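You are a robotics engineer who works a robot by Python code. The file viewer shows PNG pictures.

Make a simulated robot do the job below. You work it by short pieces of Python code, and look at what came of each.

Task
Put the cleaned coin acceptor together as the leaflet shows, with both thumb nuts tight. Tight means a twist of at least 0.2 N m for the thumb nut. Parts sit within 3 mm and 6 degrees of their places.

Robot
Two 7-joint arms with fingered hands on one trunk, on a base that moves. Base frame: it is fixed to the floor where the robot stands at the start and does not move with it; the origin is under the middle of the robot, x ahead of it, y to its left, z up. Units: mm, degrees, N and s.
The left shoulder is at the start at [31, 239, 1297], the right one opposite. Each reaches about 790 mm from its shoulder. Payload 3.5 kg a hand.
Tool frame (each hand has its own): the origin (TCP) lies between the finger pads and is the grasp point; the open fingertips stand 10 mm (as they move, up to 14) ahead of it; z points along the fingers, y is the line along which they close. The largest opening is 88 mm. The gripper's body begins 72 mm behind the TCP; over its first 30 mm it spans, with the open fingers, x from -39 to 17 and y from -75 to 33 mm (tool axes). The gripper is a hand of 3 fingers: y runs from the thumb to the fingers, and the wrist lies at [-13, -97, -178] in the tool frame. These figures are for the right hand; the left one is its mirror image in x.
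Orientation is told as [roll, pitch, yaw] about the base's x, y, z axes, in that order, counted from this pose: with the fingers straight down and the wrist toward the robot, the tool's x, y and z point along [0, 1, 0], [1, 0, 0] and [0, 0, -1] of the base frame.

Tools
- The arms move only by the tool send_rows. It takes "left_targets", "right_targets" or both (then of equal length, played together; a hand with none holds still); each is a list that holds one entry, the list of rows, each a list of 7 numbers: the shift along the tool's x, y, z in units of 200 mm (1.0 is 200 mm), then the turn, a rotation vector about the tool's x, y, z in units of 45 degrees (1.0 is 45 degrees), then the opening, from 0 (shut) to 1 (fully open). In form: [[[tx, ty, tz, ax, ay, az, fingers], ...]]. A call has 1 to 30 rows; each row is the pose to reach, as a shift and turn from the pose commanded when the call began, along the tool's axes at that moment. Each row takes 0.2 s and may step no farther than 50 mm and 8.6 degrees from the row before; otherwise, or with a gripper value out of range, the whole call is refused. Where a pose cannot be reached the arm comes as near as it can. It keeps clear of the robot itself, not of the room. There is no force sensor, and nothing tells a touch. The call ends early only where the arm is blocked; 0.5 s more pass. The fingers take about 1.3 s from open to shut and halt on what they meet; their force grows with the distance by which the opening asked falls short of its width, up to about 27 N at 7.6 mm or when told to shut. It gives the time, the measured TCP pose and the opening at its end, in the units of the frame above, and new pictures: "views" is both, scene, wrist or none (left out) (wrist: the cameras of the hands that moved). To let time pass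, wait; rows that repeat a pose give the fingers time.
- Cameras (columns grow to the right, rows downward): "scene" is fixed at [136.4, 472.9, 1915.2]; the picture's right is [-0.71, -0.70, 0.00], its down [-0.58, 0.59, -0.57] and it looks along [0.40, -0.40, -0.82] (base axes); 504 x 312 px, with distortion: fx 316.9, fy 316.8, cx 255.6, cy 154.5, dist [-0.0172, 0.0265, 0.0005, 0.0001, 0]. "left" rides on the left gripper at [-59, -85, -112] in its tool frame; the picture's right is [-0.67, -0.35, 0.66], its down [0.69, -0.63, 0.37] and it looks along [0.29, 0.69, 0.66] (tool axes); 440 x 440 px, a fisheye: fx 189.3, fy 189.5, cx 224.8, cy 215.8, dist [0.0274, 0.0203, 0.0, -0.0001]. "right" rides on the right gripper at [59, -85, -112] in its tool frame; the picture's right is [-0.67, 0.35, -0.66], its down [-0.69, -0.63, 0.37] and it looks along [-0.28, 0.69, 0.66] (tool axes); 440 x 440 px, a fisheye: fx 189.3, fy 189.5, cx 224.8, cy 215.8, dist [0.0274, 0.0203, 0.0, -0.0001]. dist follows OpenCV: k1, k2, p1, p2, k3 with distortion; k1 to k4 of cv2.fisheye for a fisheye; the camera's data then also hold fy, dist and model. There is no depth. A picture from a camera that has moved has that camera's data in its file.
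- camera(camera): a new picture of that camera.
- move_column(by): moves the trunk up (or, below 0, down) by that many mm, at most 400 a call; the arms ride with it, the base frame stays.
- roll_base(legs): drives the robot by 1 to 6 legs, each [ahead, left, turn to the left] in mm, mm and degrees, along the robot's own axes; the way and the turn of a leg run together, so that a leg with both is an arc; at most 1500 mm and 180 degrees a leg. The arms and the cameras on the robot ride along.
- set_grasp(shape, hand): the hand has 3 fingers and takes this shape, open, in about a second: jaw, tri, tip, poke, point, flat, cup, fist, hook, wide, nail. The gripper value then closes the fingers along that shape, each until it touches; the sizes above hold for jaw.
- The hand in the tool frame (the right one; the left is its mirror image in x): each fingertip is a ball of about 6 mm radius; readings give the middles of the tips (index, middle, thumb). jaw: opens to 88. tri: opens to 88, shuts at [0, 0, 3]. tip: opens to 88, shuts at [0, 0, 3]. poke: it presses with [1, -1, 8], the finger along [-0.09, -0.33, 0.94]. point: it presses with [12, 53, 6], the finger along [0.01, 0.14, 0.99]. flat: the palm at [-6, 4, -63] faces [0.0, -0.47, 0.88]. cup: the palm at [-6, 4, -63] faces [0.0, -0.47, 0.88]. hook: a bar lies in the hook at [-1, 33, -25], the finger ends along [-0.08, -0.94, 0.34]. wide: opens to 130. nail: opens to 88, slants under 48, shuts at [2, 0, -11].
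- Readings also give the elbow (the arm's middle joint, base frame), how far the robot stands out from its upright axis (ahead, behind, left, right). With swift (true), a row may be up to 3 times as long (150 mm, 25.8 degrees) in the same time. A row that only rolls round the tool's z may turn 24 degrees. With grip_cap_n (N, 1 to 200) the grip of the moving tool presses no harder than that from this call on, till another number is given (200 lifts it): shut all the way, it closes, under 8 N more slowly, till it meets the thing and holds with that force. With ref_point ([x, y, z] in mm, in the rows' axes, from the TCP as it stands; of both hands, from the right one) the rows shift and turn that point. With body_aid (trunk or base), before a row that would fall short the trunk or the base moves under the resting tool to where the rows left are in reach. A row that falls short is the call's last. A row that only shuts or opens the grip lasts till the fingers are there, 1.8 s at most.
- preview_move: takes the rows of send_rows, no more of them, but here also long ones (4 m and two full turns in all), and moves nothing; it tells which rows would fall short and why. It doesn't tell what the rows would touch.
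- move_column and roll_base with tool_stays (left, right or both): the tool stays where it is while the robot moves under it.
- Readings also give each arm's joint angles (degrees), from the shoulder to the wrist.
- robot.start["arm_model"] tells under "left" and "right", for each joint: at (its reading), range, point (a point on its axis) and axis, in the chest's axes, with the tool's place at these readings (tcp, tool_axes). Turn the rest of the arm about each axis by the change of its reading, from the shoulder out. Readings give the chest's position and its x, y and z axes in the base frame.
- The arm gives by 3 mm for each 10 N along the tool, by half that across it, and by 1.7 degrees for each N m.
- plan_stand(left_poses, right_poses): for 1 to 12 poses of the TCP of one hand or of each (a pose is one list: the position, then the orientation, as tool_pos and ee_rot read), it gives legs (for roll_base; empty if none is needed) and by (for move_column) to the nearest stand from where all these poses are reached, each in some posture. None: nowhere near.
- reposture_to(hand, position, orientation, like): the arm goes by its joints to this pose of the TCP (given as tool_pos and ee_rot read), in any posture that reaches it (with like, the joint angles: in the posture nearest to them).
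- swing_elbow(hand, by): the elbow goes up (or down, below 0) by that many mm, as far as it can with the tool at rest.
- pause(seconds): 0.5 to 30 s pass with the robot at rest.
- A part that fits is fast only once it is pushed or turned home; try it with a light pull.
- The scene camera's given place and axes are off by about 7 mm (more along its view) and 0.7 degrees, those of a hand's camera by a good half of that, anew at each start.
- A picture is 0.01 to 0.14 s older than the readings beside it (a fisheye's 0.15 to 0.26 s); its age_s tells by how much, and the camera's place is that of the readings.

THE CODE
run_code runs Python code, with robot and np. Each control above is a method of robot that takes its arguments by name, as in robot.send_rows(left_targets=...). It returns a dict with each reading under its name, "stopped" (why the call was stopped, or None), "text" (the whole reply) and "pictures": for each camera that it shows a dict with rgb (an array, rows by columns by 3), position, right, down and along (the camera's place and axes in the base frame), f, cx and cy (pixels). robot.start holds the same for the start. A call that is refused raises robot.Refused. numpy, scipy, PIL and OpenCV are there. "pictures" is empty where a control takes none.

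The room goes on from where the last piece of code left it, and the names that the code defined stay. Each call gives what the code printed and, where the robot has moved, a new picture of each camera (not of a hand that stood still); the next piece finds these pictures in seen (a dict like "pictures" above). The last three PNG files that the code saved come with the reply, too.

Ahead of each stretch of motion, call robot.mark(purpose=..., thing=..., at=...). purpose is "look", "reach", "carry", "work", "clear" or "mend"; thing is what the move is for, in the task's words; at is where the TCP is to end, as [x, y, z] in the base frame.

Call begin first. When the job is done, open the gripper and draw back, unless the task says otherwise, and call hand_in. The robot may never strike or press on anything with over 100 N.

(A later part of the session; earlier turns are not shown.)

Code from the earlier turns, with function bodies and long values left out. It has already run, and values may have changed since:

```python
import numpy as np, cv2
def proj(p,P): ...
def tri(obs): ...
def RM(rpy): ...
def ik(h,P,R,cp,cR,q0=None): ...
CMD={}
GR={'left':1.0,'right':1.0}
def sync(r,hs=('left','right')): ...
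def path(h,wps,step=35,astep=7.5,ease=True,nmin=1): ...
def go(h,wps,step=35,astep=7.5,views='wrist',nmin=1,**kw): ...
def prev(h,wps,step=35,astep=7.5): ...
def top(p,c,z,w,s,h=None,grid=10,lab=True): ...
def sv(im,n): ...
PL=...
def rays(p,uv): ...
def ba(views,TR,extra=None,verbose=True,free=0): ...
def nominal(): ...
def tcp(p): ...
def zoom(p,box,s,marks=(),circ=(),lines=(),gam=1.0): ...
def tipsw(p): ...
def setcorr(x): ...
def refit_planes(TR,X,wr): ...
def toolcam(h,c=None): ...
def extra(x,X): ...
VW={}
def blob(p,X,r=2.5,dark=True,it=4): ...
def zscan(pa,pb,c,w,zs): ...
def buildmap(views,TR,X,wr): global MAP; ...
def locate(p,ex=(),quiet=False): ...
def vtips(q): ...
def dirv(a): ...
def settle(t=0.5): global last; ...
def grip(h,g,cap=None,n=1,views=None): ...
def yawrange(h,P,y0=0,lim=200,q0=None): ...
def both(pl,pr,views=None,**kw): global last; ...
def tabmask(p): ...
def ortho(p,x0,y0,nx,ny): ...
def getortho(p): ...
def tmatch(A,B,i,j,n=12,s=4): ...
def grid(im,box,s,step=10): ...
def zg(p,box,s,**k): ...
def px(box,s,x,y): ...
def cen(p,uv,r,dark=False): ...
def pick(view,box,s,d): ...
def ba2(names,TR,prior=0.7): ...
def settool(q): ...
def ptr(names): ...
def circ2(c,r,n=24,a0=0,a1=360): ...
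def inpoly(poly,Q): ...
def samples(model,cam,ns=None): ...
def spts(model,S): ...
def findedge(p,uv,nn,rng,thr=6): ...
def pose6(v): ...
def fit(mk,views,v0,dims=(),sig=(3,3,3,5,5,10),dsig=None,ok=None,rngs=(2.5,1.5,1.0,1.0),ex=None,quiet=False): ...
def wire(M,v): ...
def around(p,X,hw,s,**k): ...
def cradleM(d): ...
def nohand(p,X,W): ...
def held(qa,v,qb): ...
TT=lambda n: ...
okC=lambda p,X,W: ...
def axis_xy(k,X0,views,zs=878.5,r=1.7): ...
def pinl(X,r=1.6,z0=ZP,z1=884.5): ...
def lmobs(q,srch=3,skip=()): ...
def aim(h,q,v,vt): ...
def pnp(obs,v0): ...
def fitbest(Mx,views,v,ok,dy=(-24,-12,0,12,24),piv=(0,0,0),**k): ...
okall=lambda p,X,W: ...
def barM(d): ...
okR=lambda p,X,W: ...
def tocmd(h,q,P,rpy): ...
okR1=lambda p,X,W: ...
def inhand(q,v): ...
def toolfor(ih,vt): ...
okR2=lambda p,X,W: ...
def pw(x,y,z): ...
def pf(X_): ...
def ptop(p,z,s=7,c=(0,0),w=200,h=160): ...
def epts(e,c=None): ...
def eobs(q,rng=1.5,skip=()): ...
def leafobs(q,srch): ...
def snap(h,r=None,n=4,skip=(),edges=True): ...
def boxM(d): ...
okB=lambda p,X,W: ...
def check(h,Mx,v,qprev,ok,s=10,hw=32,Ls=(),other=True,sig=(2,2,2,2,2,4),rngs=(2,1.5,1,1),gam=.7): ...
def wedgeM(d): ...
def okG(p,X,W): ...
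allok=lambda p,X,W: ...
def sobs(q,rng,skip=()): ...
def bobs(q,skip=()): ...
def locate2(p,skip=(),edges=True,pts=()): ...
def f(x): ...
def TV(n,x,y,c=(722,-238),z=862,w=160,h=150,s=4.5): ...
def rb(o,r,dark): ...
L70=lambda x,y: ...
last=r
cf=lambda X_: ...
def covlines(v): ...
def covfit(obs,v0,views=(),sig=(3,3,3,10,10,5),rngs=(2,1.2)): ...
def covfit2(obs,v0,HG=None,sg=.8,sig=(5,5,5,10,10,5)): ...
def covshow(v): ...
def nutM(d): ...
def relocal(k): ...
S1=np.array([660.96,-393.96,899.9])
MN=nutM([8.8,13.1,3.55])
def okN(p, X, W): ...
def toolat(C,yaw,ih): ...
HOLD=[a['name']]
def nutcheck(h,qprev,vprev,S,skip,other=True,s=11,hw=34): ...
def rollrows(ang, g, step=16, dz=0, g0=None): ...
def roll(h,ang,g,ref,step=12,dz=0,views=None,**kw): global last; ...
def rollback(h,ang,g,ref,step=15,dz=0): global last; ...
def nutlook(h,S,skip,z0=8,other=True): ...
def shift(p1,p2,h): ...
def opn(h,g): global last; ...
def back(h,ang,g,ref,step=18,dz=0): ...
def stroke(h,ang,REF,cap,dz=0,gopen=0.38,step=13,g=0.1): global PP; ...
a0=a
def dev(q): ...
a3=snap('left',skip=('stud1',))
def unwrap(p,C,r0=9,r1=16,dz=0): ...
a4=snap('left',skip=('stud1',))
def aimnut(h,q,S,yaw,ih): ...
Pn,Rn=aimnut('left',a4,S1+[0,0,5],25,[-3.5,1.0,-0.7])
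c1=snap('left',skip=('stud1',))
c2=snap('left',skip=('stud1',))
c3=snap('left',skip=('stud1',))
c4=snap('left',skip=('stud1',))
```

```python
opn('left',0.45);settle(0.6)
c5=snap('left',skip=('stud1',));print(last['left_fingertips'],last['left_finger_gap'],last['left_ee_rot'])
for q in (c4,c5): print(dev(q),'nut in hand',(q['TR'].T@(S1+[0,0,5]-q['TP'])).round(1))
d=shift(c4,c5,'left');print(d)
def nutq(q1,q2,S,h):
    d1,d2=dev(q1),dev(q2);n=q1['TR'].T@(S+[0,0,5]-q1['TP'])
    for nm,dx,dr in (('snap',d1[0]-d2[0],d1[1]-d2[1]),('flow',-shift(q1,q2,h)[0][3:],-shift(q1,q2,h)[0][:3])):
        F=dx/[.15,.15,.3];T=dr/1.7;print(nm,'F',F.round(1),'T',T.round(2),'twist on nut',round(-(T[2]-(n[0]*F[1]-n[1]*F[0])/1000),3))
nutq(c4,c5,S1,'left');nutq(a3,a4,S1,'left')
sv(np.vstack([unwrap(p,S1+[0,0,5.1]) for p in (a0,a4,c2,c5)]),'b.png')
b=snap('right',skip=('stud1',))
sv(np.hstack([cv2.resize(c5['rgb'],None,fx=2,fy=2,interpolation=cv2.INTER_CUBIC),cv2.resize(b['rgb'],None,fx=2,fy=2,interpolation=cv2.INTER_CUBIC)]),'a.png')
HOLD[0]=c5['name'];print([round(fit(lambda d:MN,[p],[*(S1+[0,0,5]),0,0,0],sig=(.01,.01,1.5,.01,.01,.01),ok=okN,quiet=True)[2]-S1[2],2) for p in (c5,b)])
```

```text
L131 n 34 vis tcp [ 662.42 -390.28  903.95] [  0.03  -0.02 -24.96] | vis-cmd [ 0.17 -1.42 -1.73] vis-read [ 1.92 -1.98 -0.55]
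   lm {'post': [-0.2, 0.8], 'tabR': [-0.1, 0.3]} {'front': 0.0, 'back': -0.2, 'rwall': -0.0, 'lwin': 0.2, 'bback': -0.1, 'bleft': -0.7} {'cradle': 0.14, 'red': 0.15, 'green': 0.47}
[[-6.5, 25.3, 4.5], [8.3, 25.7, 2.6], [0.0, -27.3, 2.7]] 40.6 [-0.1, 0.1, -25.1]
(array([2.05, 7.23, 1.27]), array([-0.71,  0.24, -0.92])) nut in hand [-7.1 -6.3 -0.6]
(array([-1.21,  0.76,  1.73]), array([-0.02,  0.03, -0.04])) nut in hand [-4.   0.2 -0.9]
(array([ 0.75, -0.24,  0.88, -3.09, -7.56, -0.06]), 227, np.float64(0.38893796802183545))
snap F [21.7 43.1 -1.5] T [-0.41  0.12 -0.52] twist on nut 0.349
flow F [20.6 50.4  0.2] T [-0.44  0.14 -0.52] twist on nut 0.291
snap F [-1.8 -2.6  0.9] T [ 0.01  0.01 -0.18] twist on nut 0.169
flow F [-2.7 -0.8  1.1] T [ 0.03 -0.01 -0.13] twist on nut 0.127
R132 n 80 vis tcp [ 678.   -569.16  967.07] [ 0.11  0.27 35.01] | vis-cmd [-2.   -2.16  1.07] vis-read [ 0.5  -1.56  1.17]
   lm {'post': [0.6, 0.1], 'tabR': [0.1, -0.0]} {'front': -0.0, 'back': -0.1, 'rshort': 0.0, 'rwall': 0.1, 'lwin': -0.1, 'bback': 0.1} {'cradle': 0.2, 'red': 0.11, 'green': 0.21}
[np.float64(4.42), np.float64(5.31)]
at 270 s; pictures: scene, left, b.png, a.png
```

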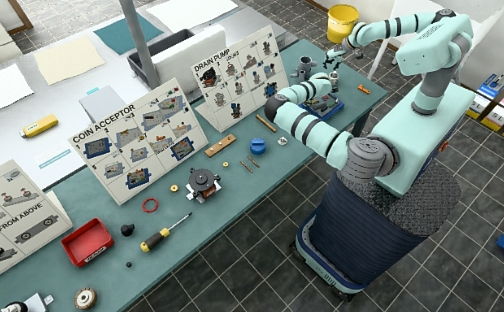

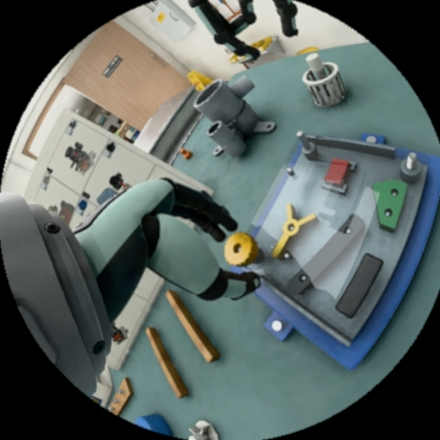

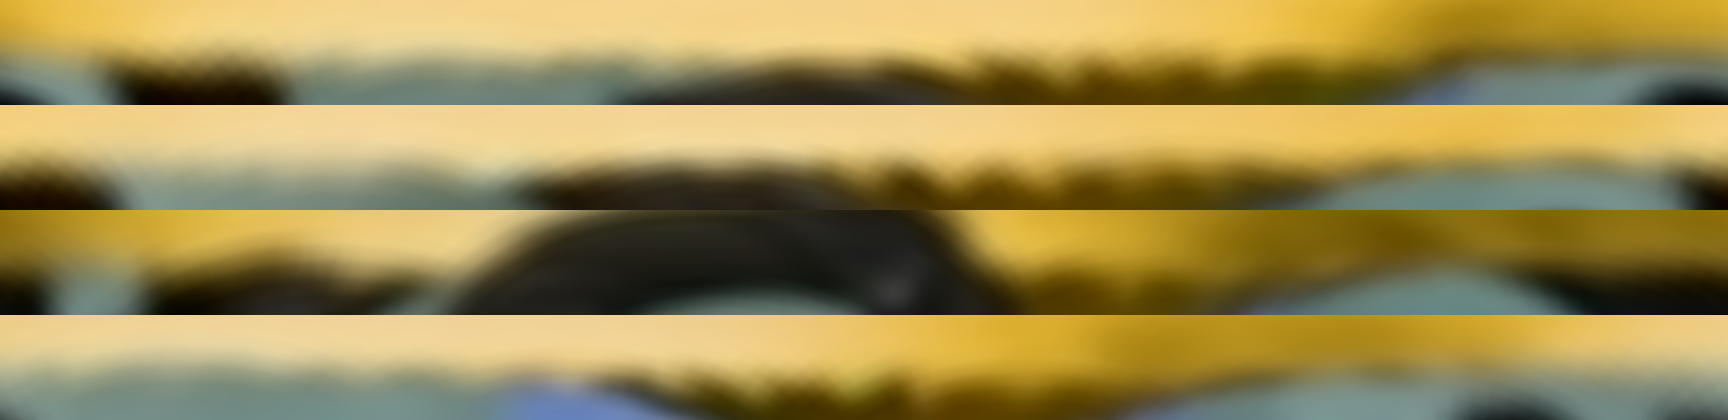

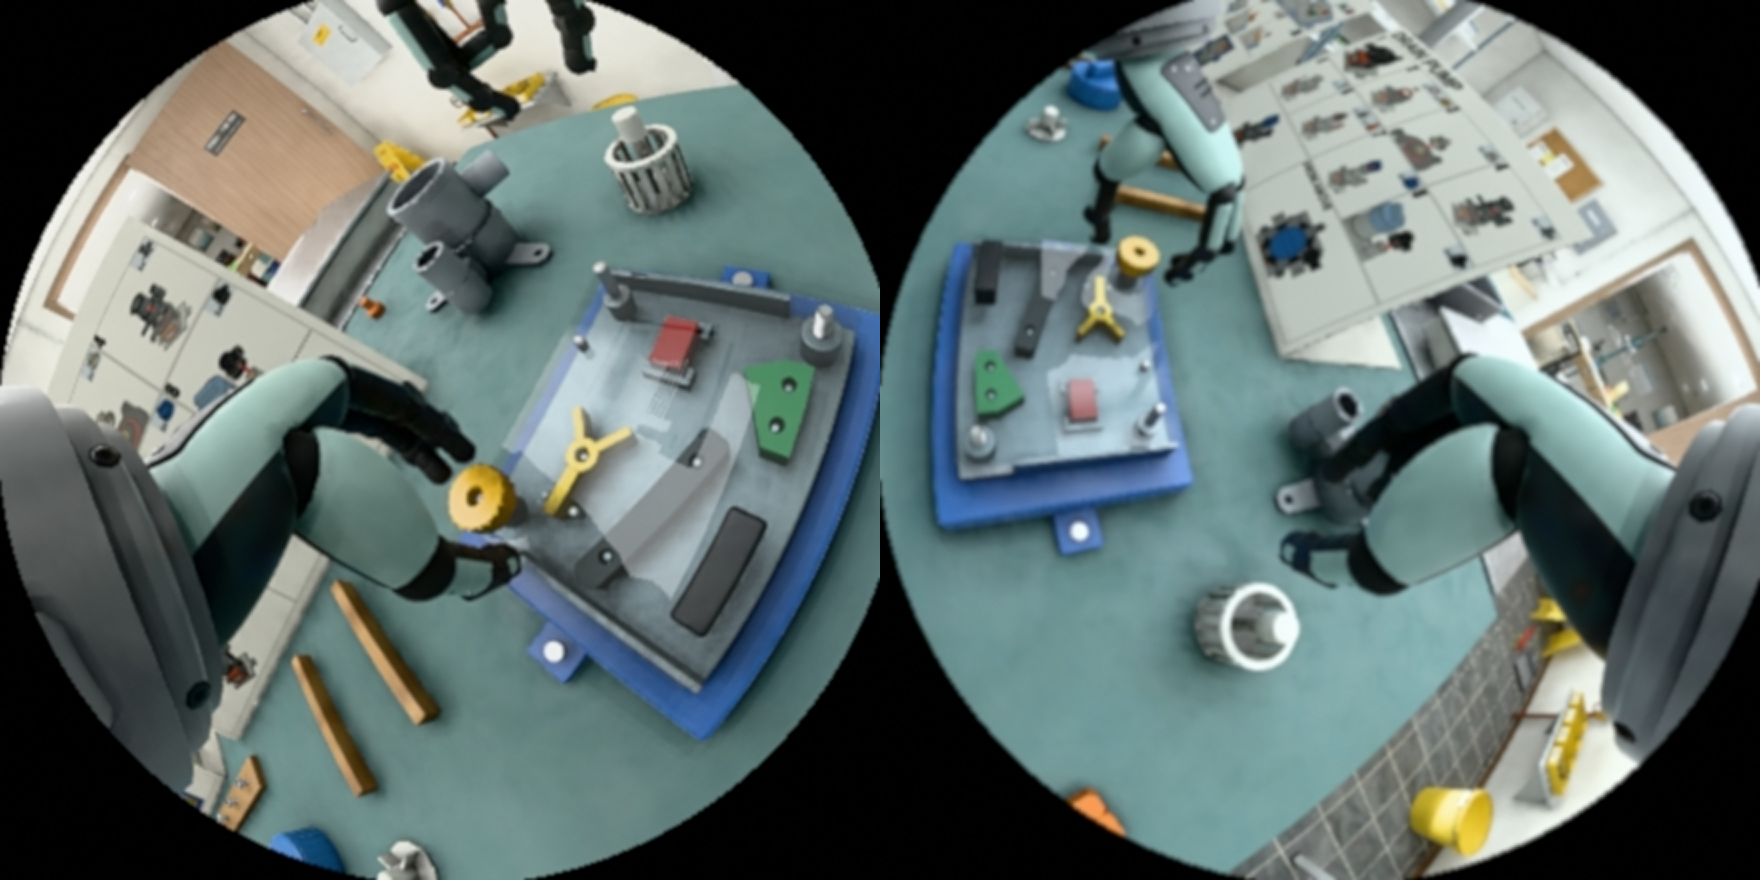

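```python
print({k:v for k,v in last.items() if k not in('text','pictures')})
NB=np.array([740,280,862.3]);CAP=np.array([617,557,862.])
for T in (NB,CAP):
    for k,p in VW.items():
        uv=proj(p,T);d=np.linalg.norm(p['position']-T)
        if np.hypot(*(uv-[224,216]))<205 and d<480: print(k,uv.round(),round(d),p['position'].round())
    print()
sv(np.hstack([top(VW['L2'],(700,420),850,420,2,360,grid=50),top(VW['L1'],(700,420),850,420,2,360,grid=50)]),'a.png')
sv(np.hstack([around(VW[k],CAP,16,12) for k in ('L1','L2')]+[around(VW[k],NB,16,12) for k in ('L1','L2')]),'b.png')
sv(cv2.resize(robot.camera(camera='scene')['pictures']['scene']['rgb'],None,fx=3,fy=3,interpolation=cv2.INTER_CUBIC),'c.png')
```

```text
{'stopped': None, 't': 270.1, 'left_tool_pos': [660.5, -388.3, 904.5], 'left_ee_rot': [-0.1, 0.1, -25.1], 'left_finger_gap': 40.6, 'left_shape': 'tri', 'left_fingertips': [[-6.5, 25.3, 4.5], [8.3, 25.7, 2.6], [0.0, -27.3, 2.7]], 'left_joint angles': [90.1, 22.9, -90.8, 94.8, 65.6, -72.0, 101.8], 'left_elbow': [552.0, -62.2, 1175.8], 'right_tool_pos': [677.5, -567.6, 965.9], 'right_ee_rot': [0.0, 0.2, 35.0], 'right_finger_gap': 28.2, 'right_shape': 'tip', 'right_fingertips': [[-0.5, 19.1, 3.0], [-6.2, -4.3, -39.2], [0.0, -20.1, 1.5]], 'right_joint angles': [68.5, 84.5, -72.4, 113.2, 92.9, -45.3, 26.1], 'right_elbow': [385.5, -804.4, 1221.9], 'trunk travel left (down, up)': [-266.0, 189.0], 'robot x, y, heading': [187.7, -296.8, 0.2], 'stands out': [528.0, 245.0, 311.0, 579.0], 'chest position': [191.4, -301.2, 1190.3], 'chest axes': [[0.9952, -0.0013, -0.0983], [0.0014, 1.0, 0.0014], [0.0983, -0.0016, 0.9952]]}
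L1 [288. 227.] 474 [ 504.  240. 1271.]
L2 [375. 251.] 255 [ 704.  320. 1112.]
L3 [198. 367.] 393 [ 705.  -21. 1114.]
L4 [204. 257.] 309 [ 734.   46. 1064.]
L5 [165. 246.] 267 [739.  46. 991.]
Lfirst [165. 246.] 267 [739.  46. 991.]
L6 [165. 246.] 267 [739.  46. 991.]
L7 [164. 246.] 267 [739.  45. 990.]
L8 [154. 241.] 258 [738.  46. 971.]
L9 [153. 241.] 258 [738.  46. 971.]
L10 [159. 243.] 263 [738.  45. 982.]
L29 [158. 343.] 321 [ 470.  215. 1024.]
L30 [128. 346.] 292 [477. 218. 972.]
L31 [148. 346.] 305 [ 476.  218. 1003.]
L42 [169. 186.] 367 [ 519.   23. 1003.]
L43 [154. 180.] 356 [518.  25. 971.]
at 270 s; pictures: a.png, b.png, c.png
```

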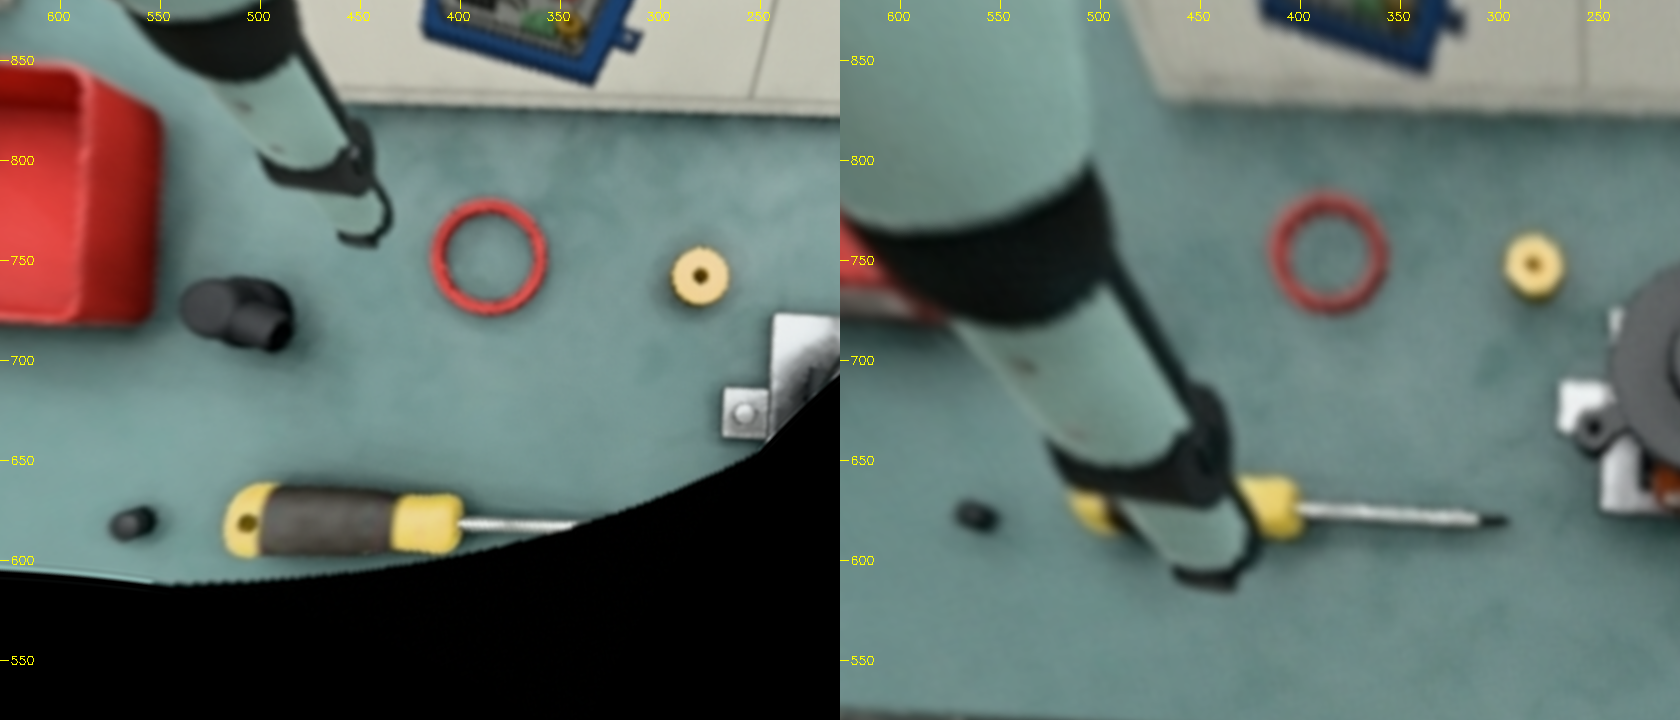

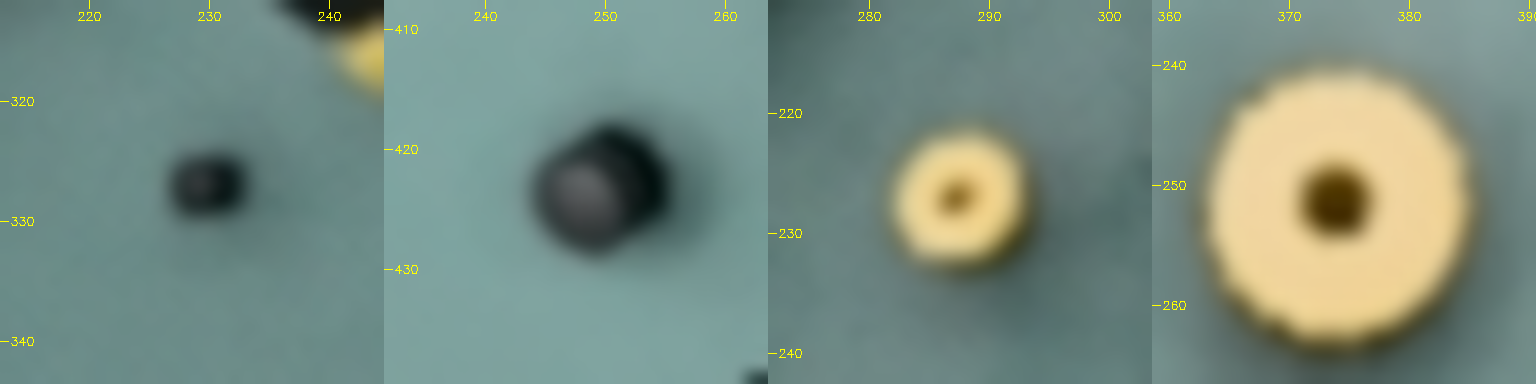

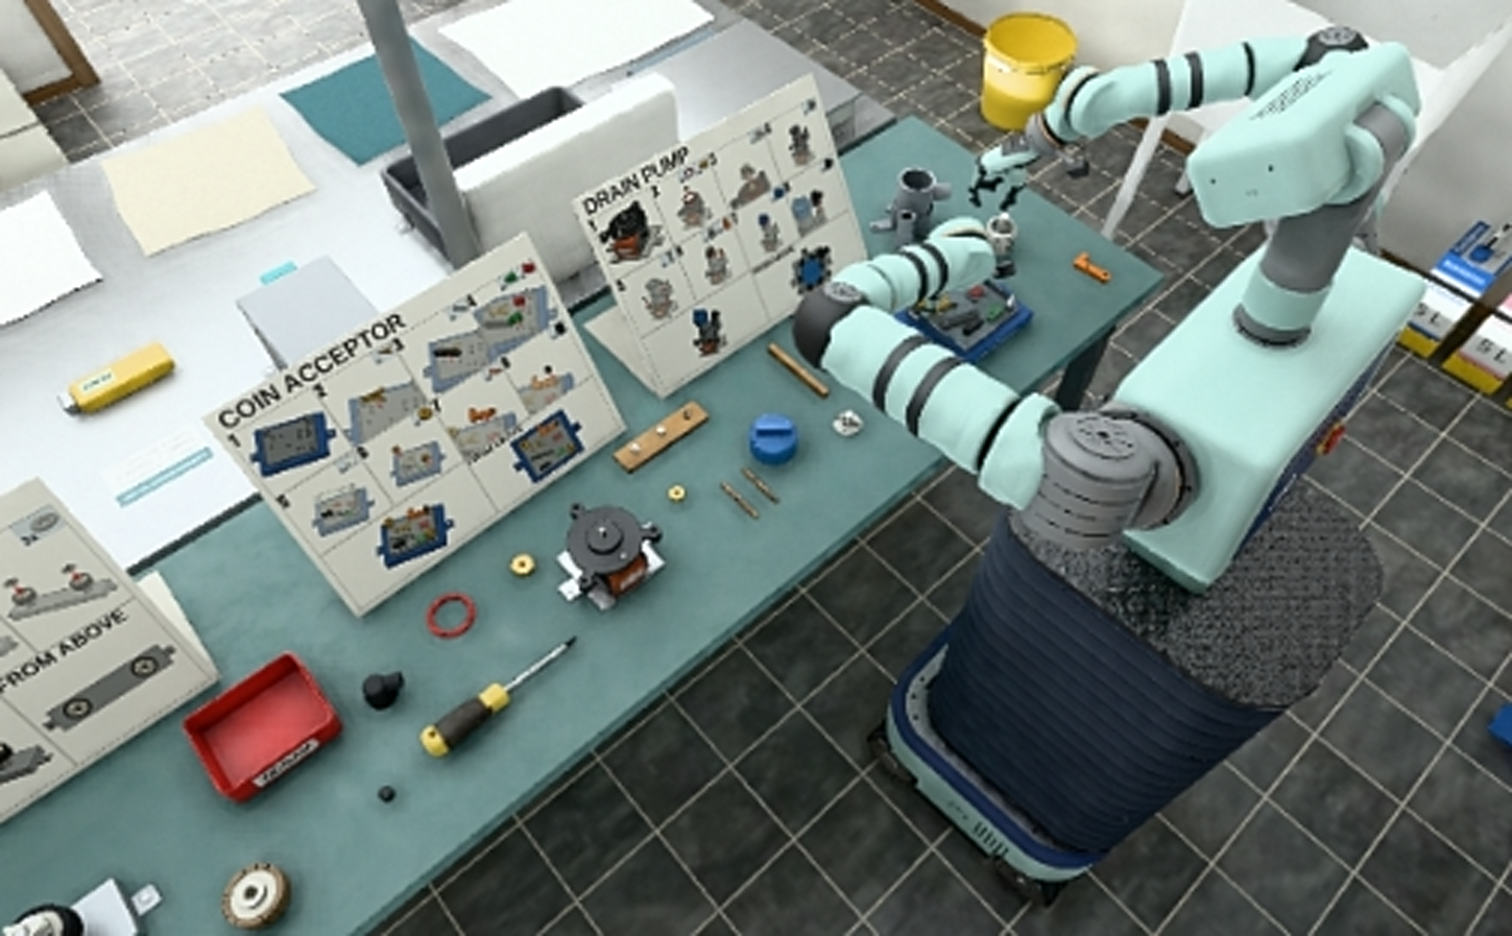

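```python
cp=np.array(last['chest position']);cR=np.array(last['chest axes']).T
for yaw in (0,10,20):
    q=np.array(last['right_joint angles'])
    for f in np.linspace(0,1,6):
        q,e=ik('right',np.array([678,-569,967])*(1-f)+f*np.array([741,-297,985]),RM([0,0,35*(1-f)+f*yaw]),cp,cR,q)
    q2,e2=ik('right',[741,-297,862],RM([0,0,yaw]),cp,cR,q);print(yaw,q.round(),round(e,1),q2.round(),round(e2,1))
q=np.array(last['left_joint angles'])
for f in np.linspace(0,1,8):
    q,e=ik('left',np.array([662,-391,950])*(1-f)+f*np.array([619,-20,985]),RM([0,0,-25*(1-f)]),cp,cR,q)
q2,e2=ik('left',[619,-20,862],RM([0,0,0]),cp,cR,q);print(q.round(),round(e,1),q2.round(),round(e2,1))
prev('right',[((741,-297,985),[0,0,5],0.48),((741,-297,865),None)])
prev('left',[(CMD['left'][0]+[0,0,45],None),((619,-20,985),[0,0,0],0.36),((619,-20,862),None)]);
```

```text
0 [ 90.  31. -78.  90.  79. -92. 110.] 0.0 [ 79.  25. -85.  81.  63. -80. 110.] 0.0
10 [ 89.  34. -77.  91.  77. -84.  97.] 0.0 [ 78.  27. -84.  83.  60. -72.  97.] 0.0
20 [ 88.  36. -77.  92.  77. -76.  84.] 0.0 [ 76.  29. -82.  83.  60. -65.  83.] 0.0
[ 86.  93. -93. 134.  66. -64.  96.] 0.0 [ 68.  80. -95. 125.  40. -59. 108.] 0.0
right hand would fall short: row 6, 7, 8, 9, 10, 11, 12, 13 (row 6: the arm would meet the other arm; short by 17.0 mm and 2.0 degrees; the last pose is in reach with the trunk moved by -150.0 mm; with body_aid the robot looks for a place from which the rows are in reach)
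right fingertips at the last pose, as now bent (base frame): [[759.0, -297.0, 863.0], [737.0, -306.0, 905.0], [720.0, -301.0, 864.0]]
every row is in reach
left fingertips at the last pose, as now bent (base frame): [[645.0, -27.0, 856.0], [645.0, -12.0, 857.0], [592.0, -20.0, 858.0]]
at 270 s; pictures: scene
```

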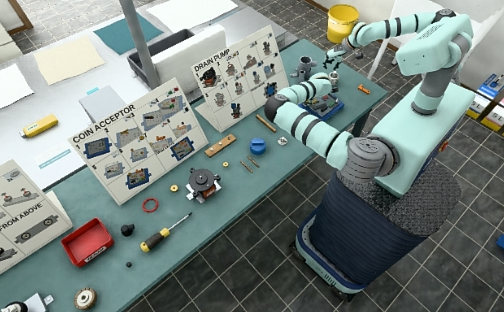

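```python
robot.mark(purpose='clear',thing='thumb nut',at=[662,-389,950])
r=go('left',[(CMD['left'][0]+[0,0,42],None)],step=22,views=None)
robot.mark(purpose='reach',thing='second thumb nut and cap',at=[741,280,885])
r=robot.set_grasp(shape='tri',hand='right');last=r;GR['right']=1.0
pl=path('left',[((650,-330,980),[0,0,-20],0.42),((619,-20,985),[0,0,0],0.36)],step=38)
pr=path('right',[((690,-520,985),[0,0,30],0.8),((741,-297,985),[0,0,5],0.48)],step=28)
print(len(pl),len(pr))
r=both(pl,pr)
if not r['stopped']:
    b0=np.array(r['robot x, y, heading'])
    r=robot.roll_base(legs=[[2,577,0]]);last=r;print(r['text']);sync(r)
```

```text
left t 270.9 pos [ 661.4 -388.4  946.2] err [-0.84  0.46 -1.48] rot [-0.1, 0.1, -25.0] gap 40.5 q [94.9, 25.5, -89.1, 97.7, 71.7, -73.9, 101.5]  
11 12
left t 275.6 pos [617.5 -20.1 982.6] err [-1.5 -0.1 -2.4] rot [-0.1, -0.3, 0.2] gap 32.2 q [84.8, 92.4, -91.6, 135.5, 65.8, -65.2, 98.0]  
right t 275.6 pos [ 741.  -299.3  986.3] err [ 0.  -2.3  1.3] rot [-0.2, -0.1, 4.9] gap 42.4 q [89.9, 34.0, -78.6, 92.5, 78.2, -87.7, 104.7]  
t: 278.8
left_tool_pos: [631.0, 554.7, 981.2]
left_ee_rot: [-0.2, -0.3, -0.9]
left_finger_gap: 32.2
left_shape: tri
left_fingertips: [[-7.1, 22.2, 3.6], [8.0, 21.8, 3.2], [0.0, -23.3, 3.4]]
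left_joint angles: [84.9, 92.1, -91.6, 135.6, 65.9, -65.7, 98.4]
left_elbow: [382.6, 786.6, 1266.0]
right_tool_pos: [747.8, 273.1, 985.5]
right_ee_rot: [-0.2, -0.2, 3.8]
right_finger_gap: 42.4
right_shape: tri
right_fingertips: [[7.5, 26.9, 3.2], [-6.8, 26.3, 2.9], [-0.1, -27.1, 1.9]]
right_joint angles: [89.8, 34.2, -78.5, 92.6, 78.0, -87.5, 104.6]
right_elbow: [548.4, -17.7, 1199.2]
trunk travel left (down, up): [-266.0, 188.0]
robot x, y, heading: [196.6, 280.1, -1.4]
stands out: [608.0, 246.0, 588.0, 346.0]
chest position: [200.8, 286.9, 1191.2]
chest axes: [[0.995, -0.0215, -0.0977], [0.0211, 0.9998, -0.005], [0.0978, 0.0029, 0.9952]]
at 279 s; pictures: scene, right, left
```

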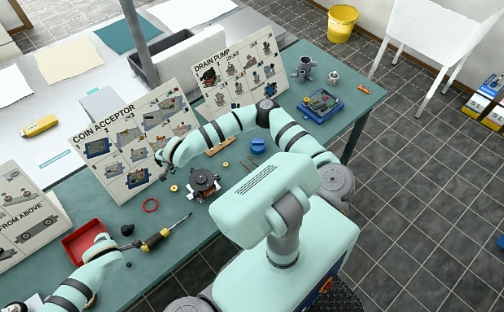

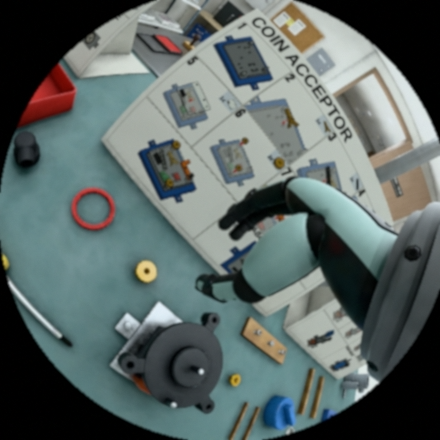

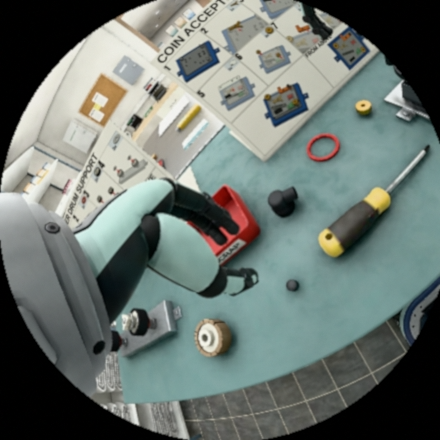

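```python
settle(0.5)
b=snap('right',edges=False);a=snap('left',edges=False)
HOLD[0]=b['name']
vNB=fit(lambda d:MN,[b,VW['L2'],a],[741,280,862.3,0,0,0],sig=(4,4,2,.01,.01,.01),rngs=(3,2,1.5,1))
vNB1=fit(lambda d:MN,[b],vNB,sig=(4,4,.01,.01,.01,.01))
def capM(d): return dict(out=circ2((0,0),d[1],20),H=d[0],holes=[])
sv(np.hstack([around(b,vNB[:3],18,12,lines=wire(MN,vNB)),around(a,vNB[:3],18,12,lines=wire(MN,vNB)),around(a,CAP,18,12,gam=.6),around(VW['L2'],CAP,18,12,gam=.6)]),'b.png')
sv(np.hstack([cv2.resize(a['rgb'],None,fx=2,fy=2,interpolation=cv2.INTER_CUBIC),cv2.resize(b['rgb'],None,fx=2,fy=2,interpolation=cv2.INTER_CUBIC)]),'a.png')
print(PL.keys())
```

```text
R133 n 55 vis tcp [749.39 268.77 985.75] [-0.08  0.03  3.76] | vis-cmd [ 1.59 -4.33  0.25] vis-read [ 1.39 -2.63 -0.15]
   lm {} {} {}
L134 n 53 vis tcp [631.7  550.48 982.23] [ 0.07 -0.29 -0.93] | vis-cmd [ 0.7  -4.22  1.03] vis-read [ 0.4  -1.82  0.13]
   lm {} {} {}
fit [740.23 281.52 862.55  -0.    -0.     0.  ] 
  sd [0.08 0.08 0.17 0.01 0.01 0.01] n [46, 46, 61] med px 0.153
fit [740.55 281.47 862.55  -0.    -0.     0.  ] 
  sd [0.1  0.1  0.01 0.01 0.01 0.01] n [46] med px 0.138
dict_keys(['leafA', 'leafB', 'table'])
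at 279 s; pictures: scene, b.png, a.png
```

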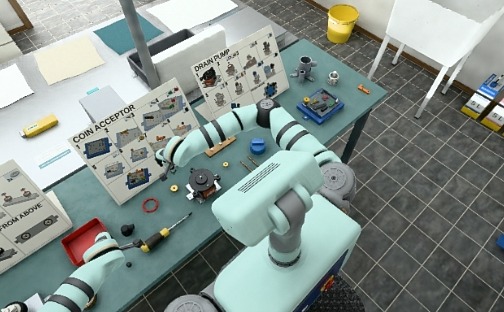

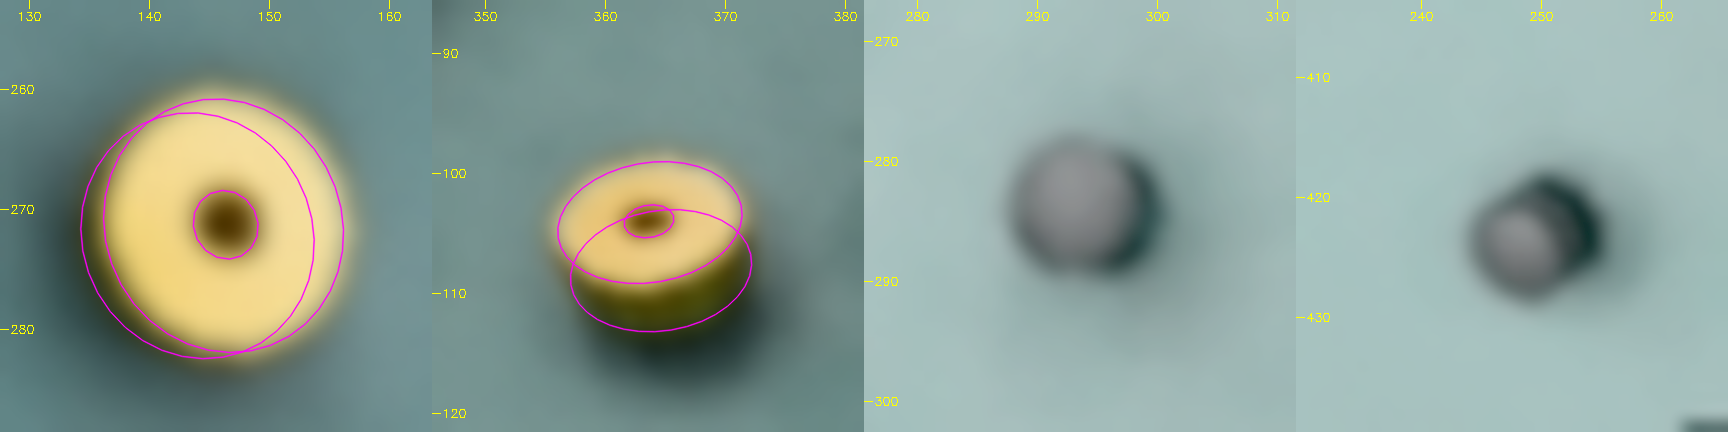

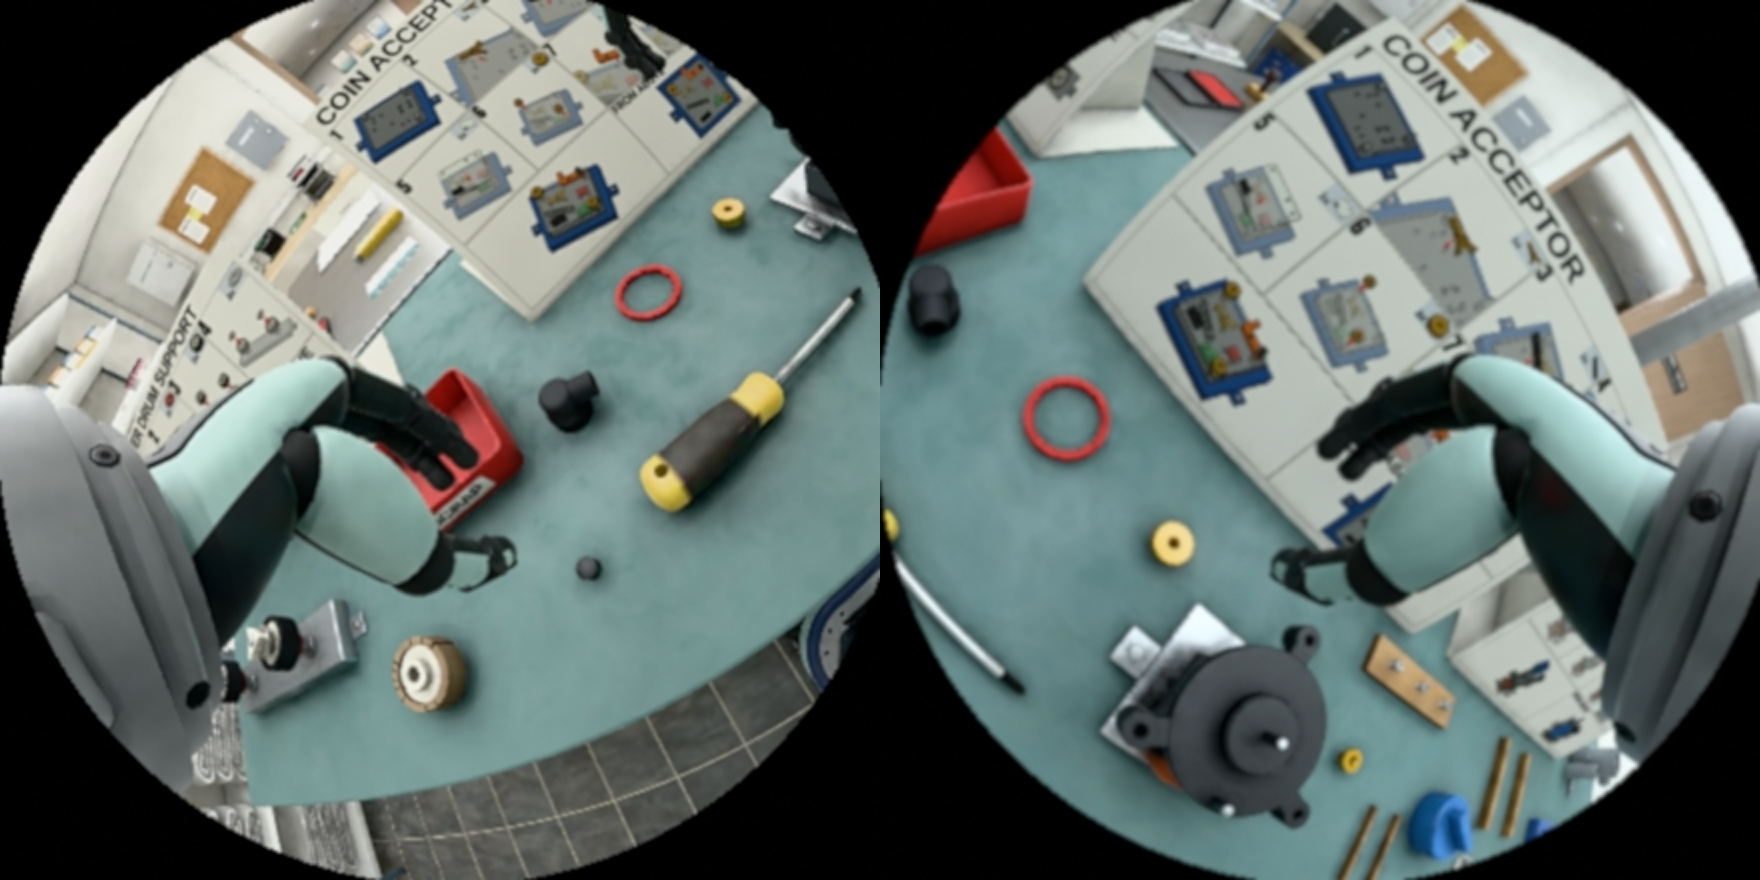

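```python
X,res=tri([(a,293.3,283.3),(VW['L2'],247.8,423.8),(VW['L1'],229.2,326.9)]);print(X,res)
vK=fit(capM,[a,VW['L2'],VW['L1']],[*X,0,0,0],dims=[12,7],sig=(3,3,3,.01,.01,.01),dsig=[3,2],rngs=(2,1.5,1,1))
MK=capM(vK[6:])
sv(np.hstack([around(p,vK[:3],14,14,lines=wire(MK,vK),gam=.6) for p in (a,VW['L2'],VW['L1'])]),'b.png')
```

```text
[620.58 557.98 858.22] [array([-0.1, -0.1]), array([ 0.6, -0.1]), array([-0.3,  0.1])]
fit [620.13 558.22 860.51  -0.     0.     0.     9.85   7.23] 
  sd [0.11 0.2  0.29 0.01 0.01 0.01 0.38 0.1 ] n [24, 28, 26] med px 0.144
at 279 s; pictures: b.png
```

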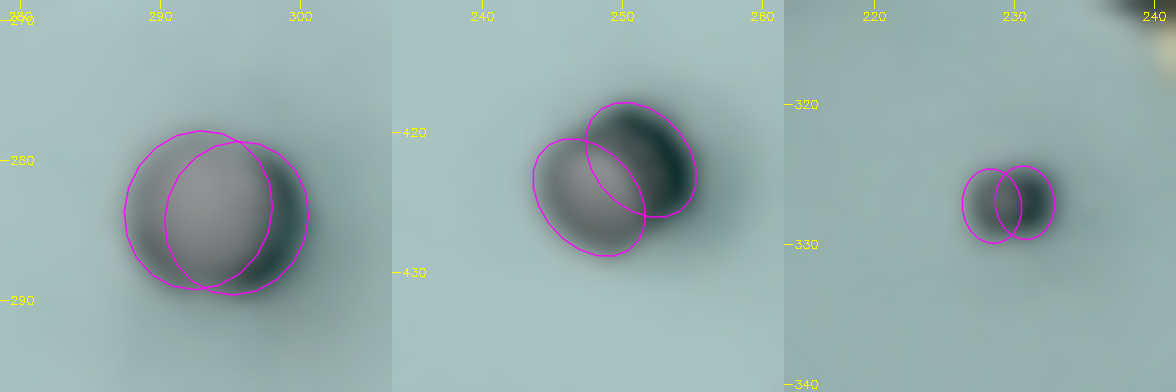

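```python
Pr,Rr=tocmd('right',b,[739.9,281.8,884],[0,0,2]);Pl,Rl=tocmd('left',a,[619.5,557.5,882],[0,0,0])
r=both(path('left',[(Pl,Rl,0.34)],step=26),path('right',[(Pr,Rr,0.47)],step=26))
settle(0.6)
b=snap('right',edges=False);a=snap('left',edges=False)
HOLD[0]=b['name'];vNB1=fit(lambda d:MN,[b],vNB,sig=(4,4,.01,.01,.01,.01),ok=okN)
HOLD[0]=a['name'];vK2=fit(capM,[a,VW['L134'],VW['L2']],vK[:6],dims=vK[6:],sig=(3,3,3,.01,.01,.01),dsig=[3,2],rngs=(2,1.5,1,1),ok=okN)
MK=capM(vK2[6:]);vK3=fit(lambda d:MK,[a],vK2[:6],sig=(3,3,.01,.01,.01,.01),ok=okN)
print(last['left_fingertips'],last['right_fingertips'])
sv(np.hstack([around(a,vK3[:3]+[0,0,8],40,10,lines=wire(MK,vK3),circ=[(t,6) for t in vtips(a)],gam=.6),around(b,vNB1[:3]+[0,0,8],40,10,lines=wire(MN,vNB1),circ=[(t,6) for t in vtips(b)])]),'b.png')
sv(np.hstack([cv2.resize(a['rgb'],None,fx=2,fy=2,interpolation=cv2.INTER_CUBIC),cv2.resize(b['rgb'],None,fx=2,fy=2,interpolation=cv2.INTER_CUBIC)]),'a.png')
```

```text
left t 280.7 pos [618.4 558.9 882.7] err [-0.4  -2.82  1.73] rot [-0.1, -0.1, 0.0] gap 30.6 q [68.6, 84.9, -93.8, 131.2, 42.6, -62.2, 109.5]  
right t 280.7 pos [738.5 283.9 884.2] err [ 0.19 -2.23  0.45] rot [-0.3, 0.0, 2.2] gap 42.6 q [80.7, 26.4, -83.2, 86.6, 64.7, -82.9, 109.2]  
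R135 n 64 vis tcp [737.62 284.27 884.31] [-0.22  0.25  2.15] | vis-cmd [-0.69 -1.86  0.56] vis-read [-0.78  0.77  0.61]
   lm {} {} {}
L136 n 6 vis tcp [618.55 559.57 882.7 ] [-0.1  -0.04 -0.06] | vis-cmd [-0.25 -2.15  1.73] vis-read [ 0.05  0.77 -0.1 ]
   lm {} {} {}
fit [740.03 281.15 862.55  -0.    -0.     0.  ] 
  sd [0.08 0.07 0.01 0.01 0.01 0.01] n [52] med px 0.12299999999999998
fit [620.1  558.4  860.85  -0.     0.    -0.    10.22   7.23] 
  sd [0.1  0.11 0.21 0.01 0.01 0.01 0.3  0.07] n [28, 25, 28] med px 0.15
fit [620.11 558.63 860.85  -0.     0.     0.  ] 
  sd [0.1  0.11 0.01 0.01 0.01 0.01] n [28] med px 0.18
[[-7.1, 21.0, 4.5], [8.2, 20.6, 3.1], [0.1, -22.8, 2.6]] [[7.5, 26.9, 3.2], [-6.8, 26.3, 2.9], [-0.1, -27.1, 1.9]]
at 281 s; pictures: scene, right, left, b.png, a.png
```

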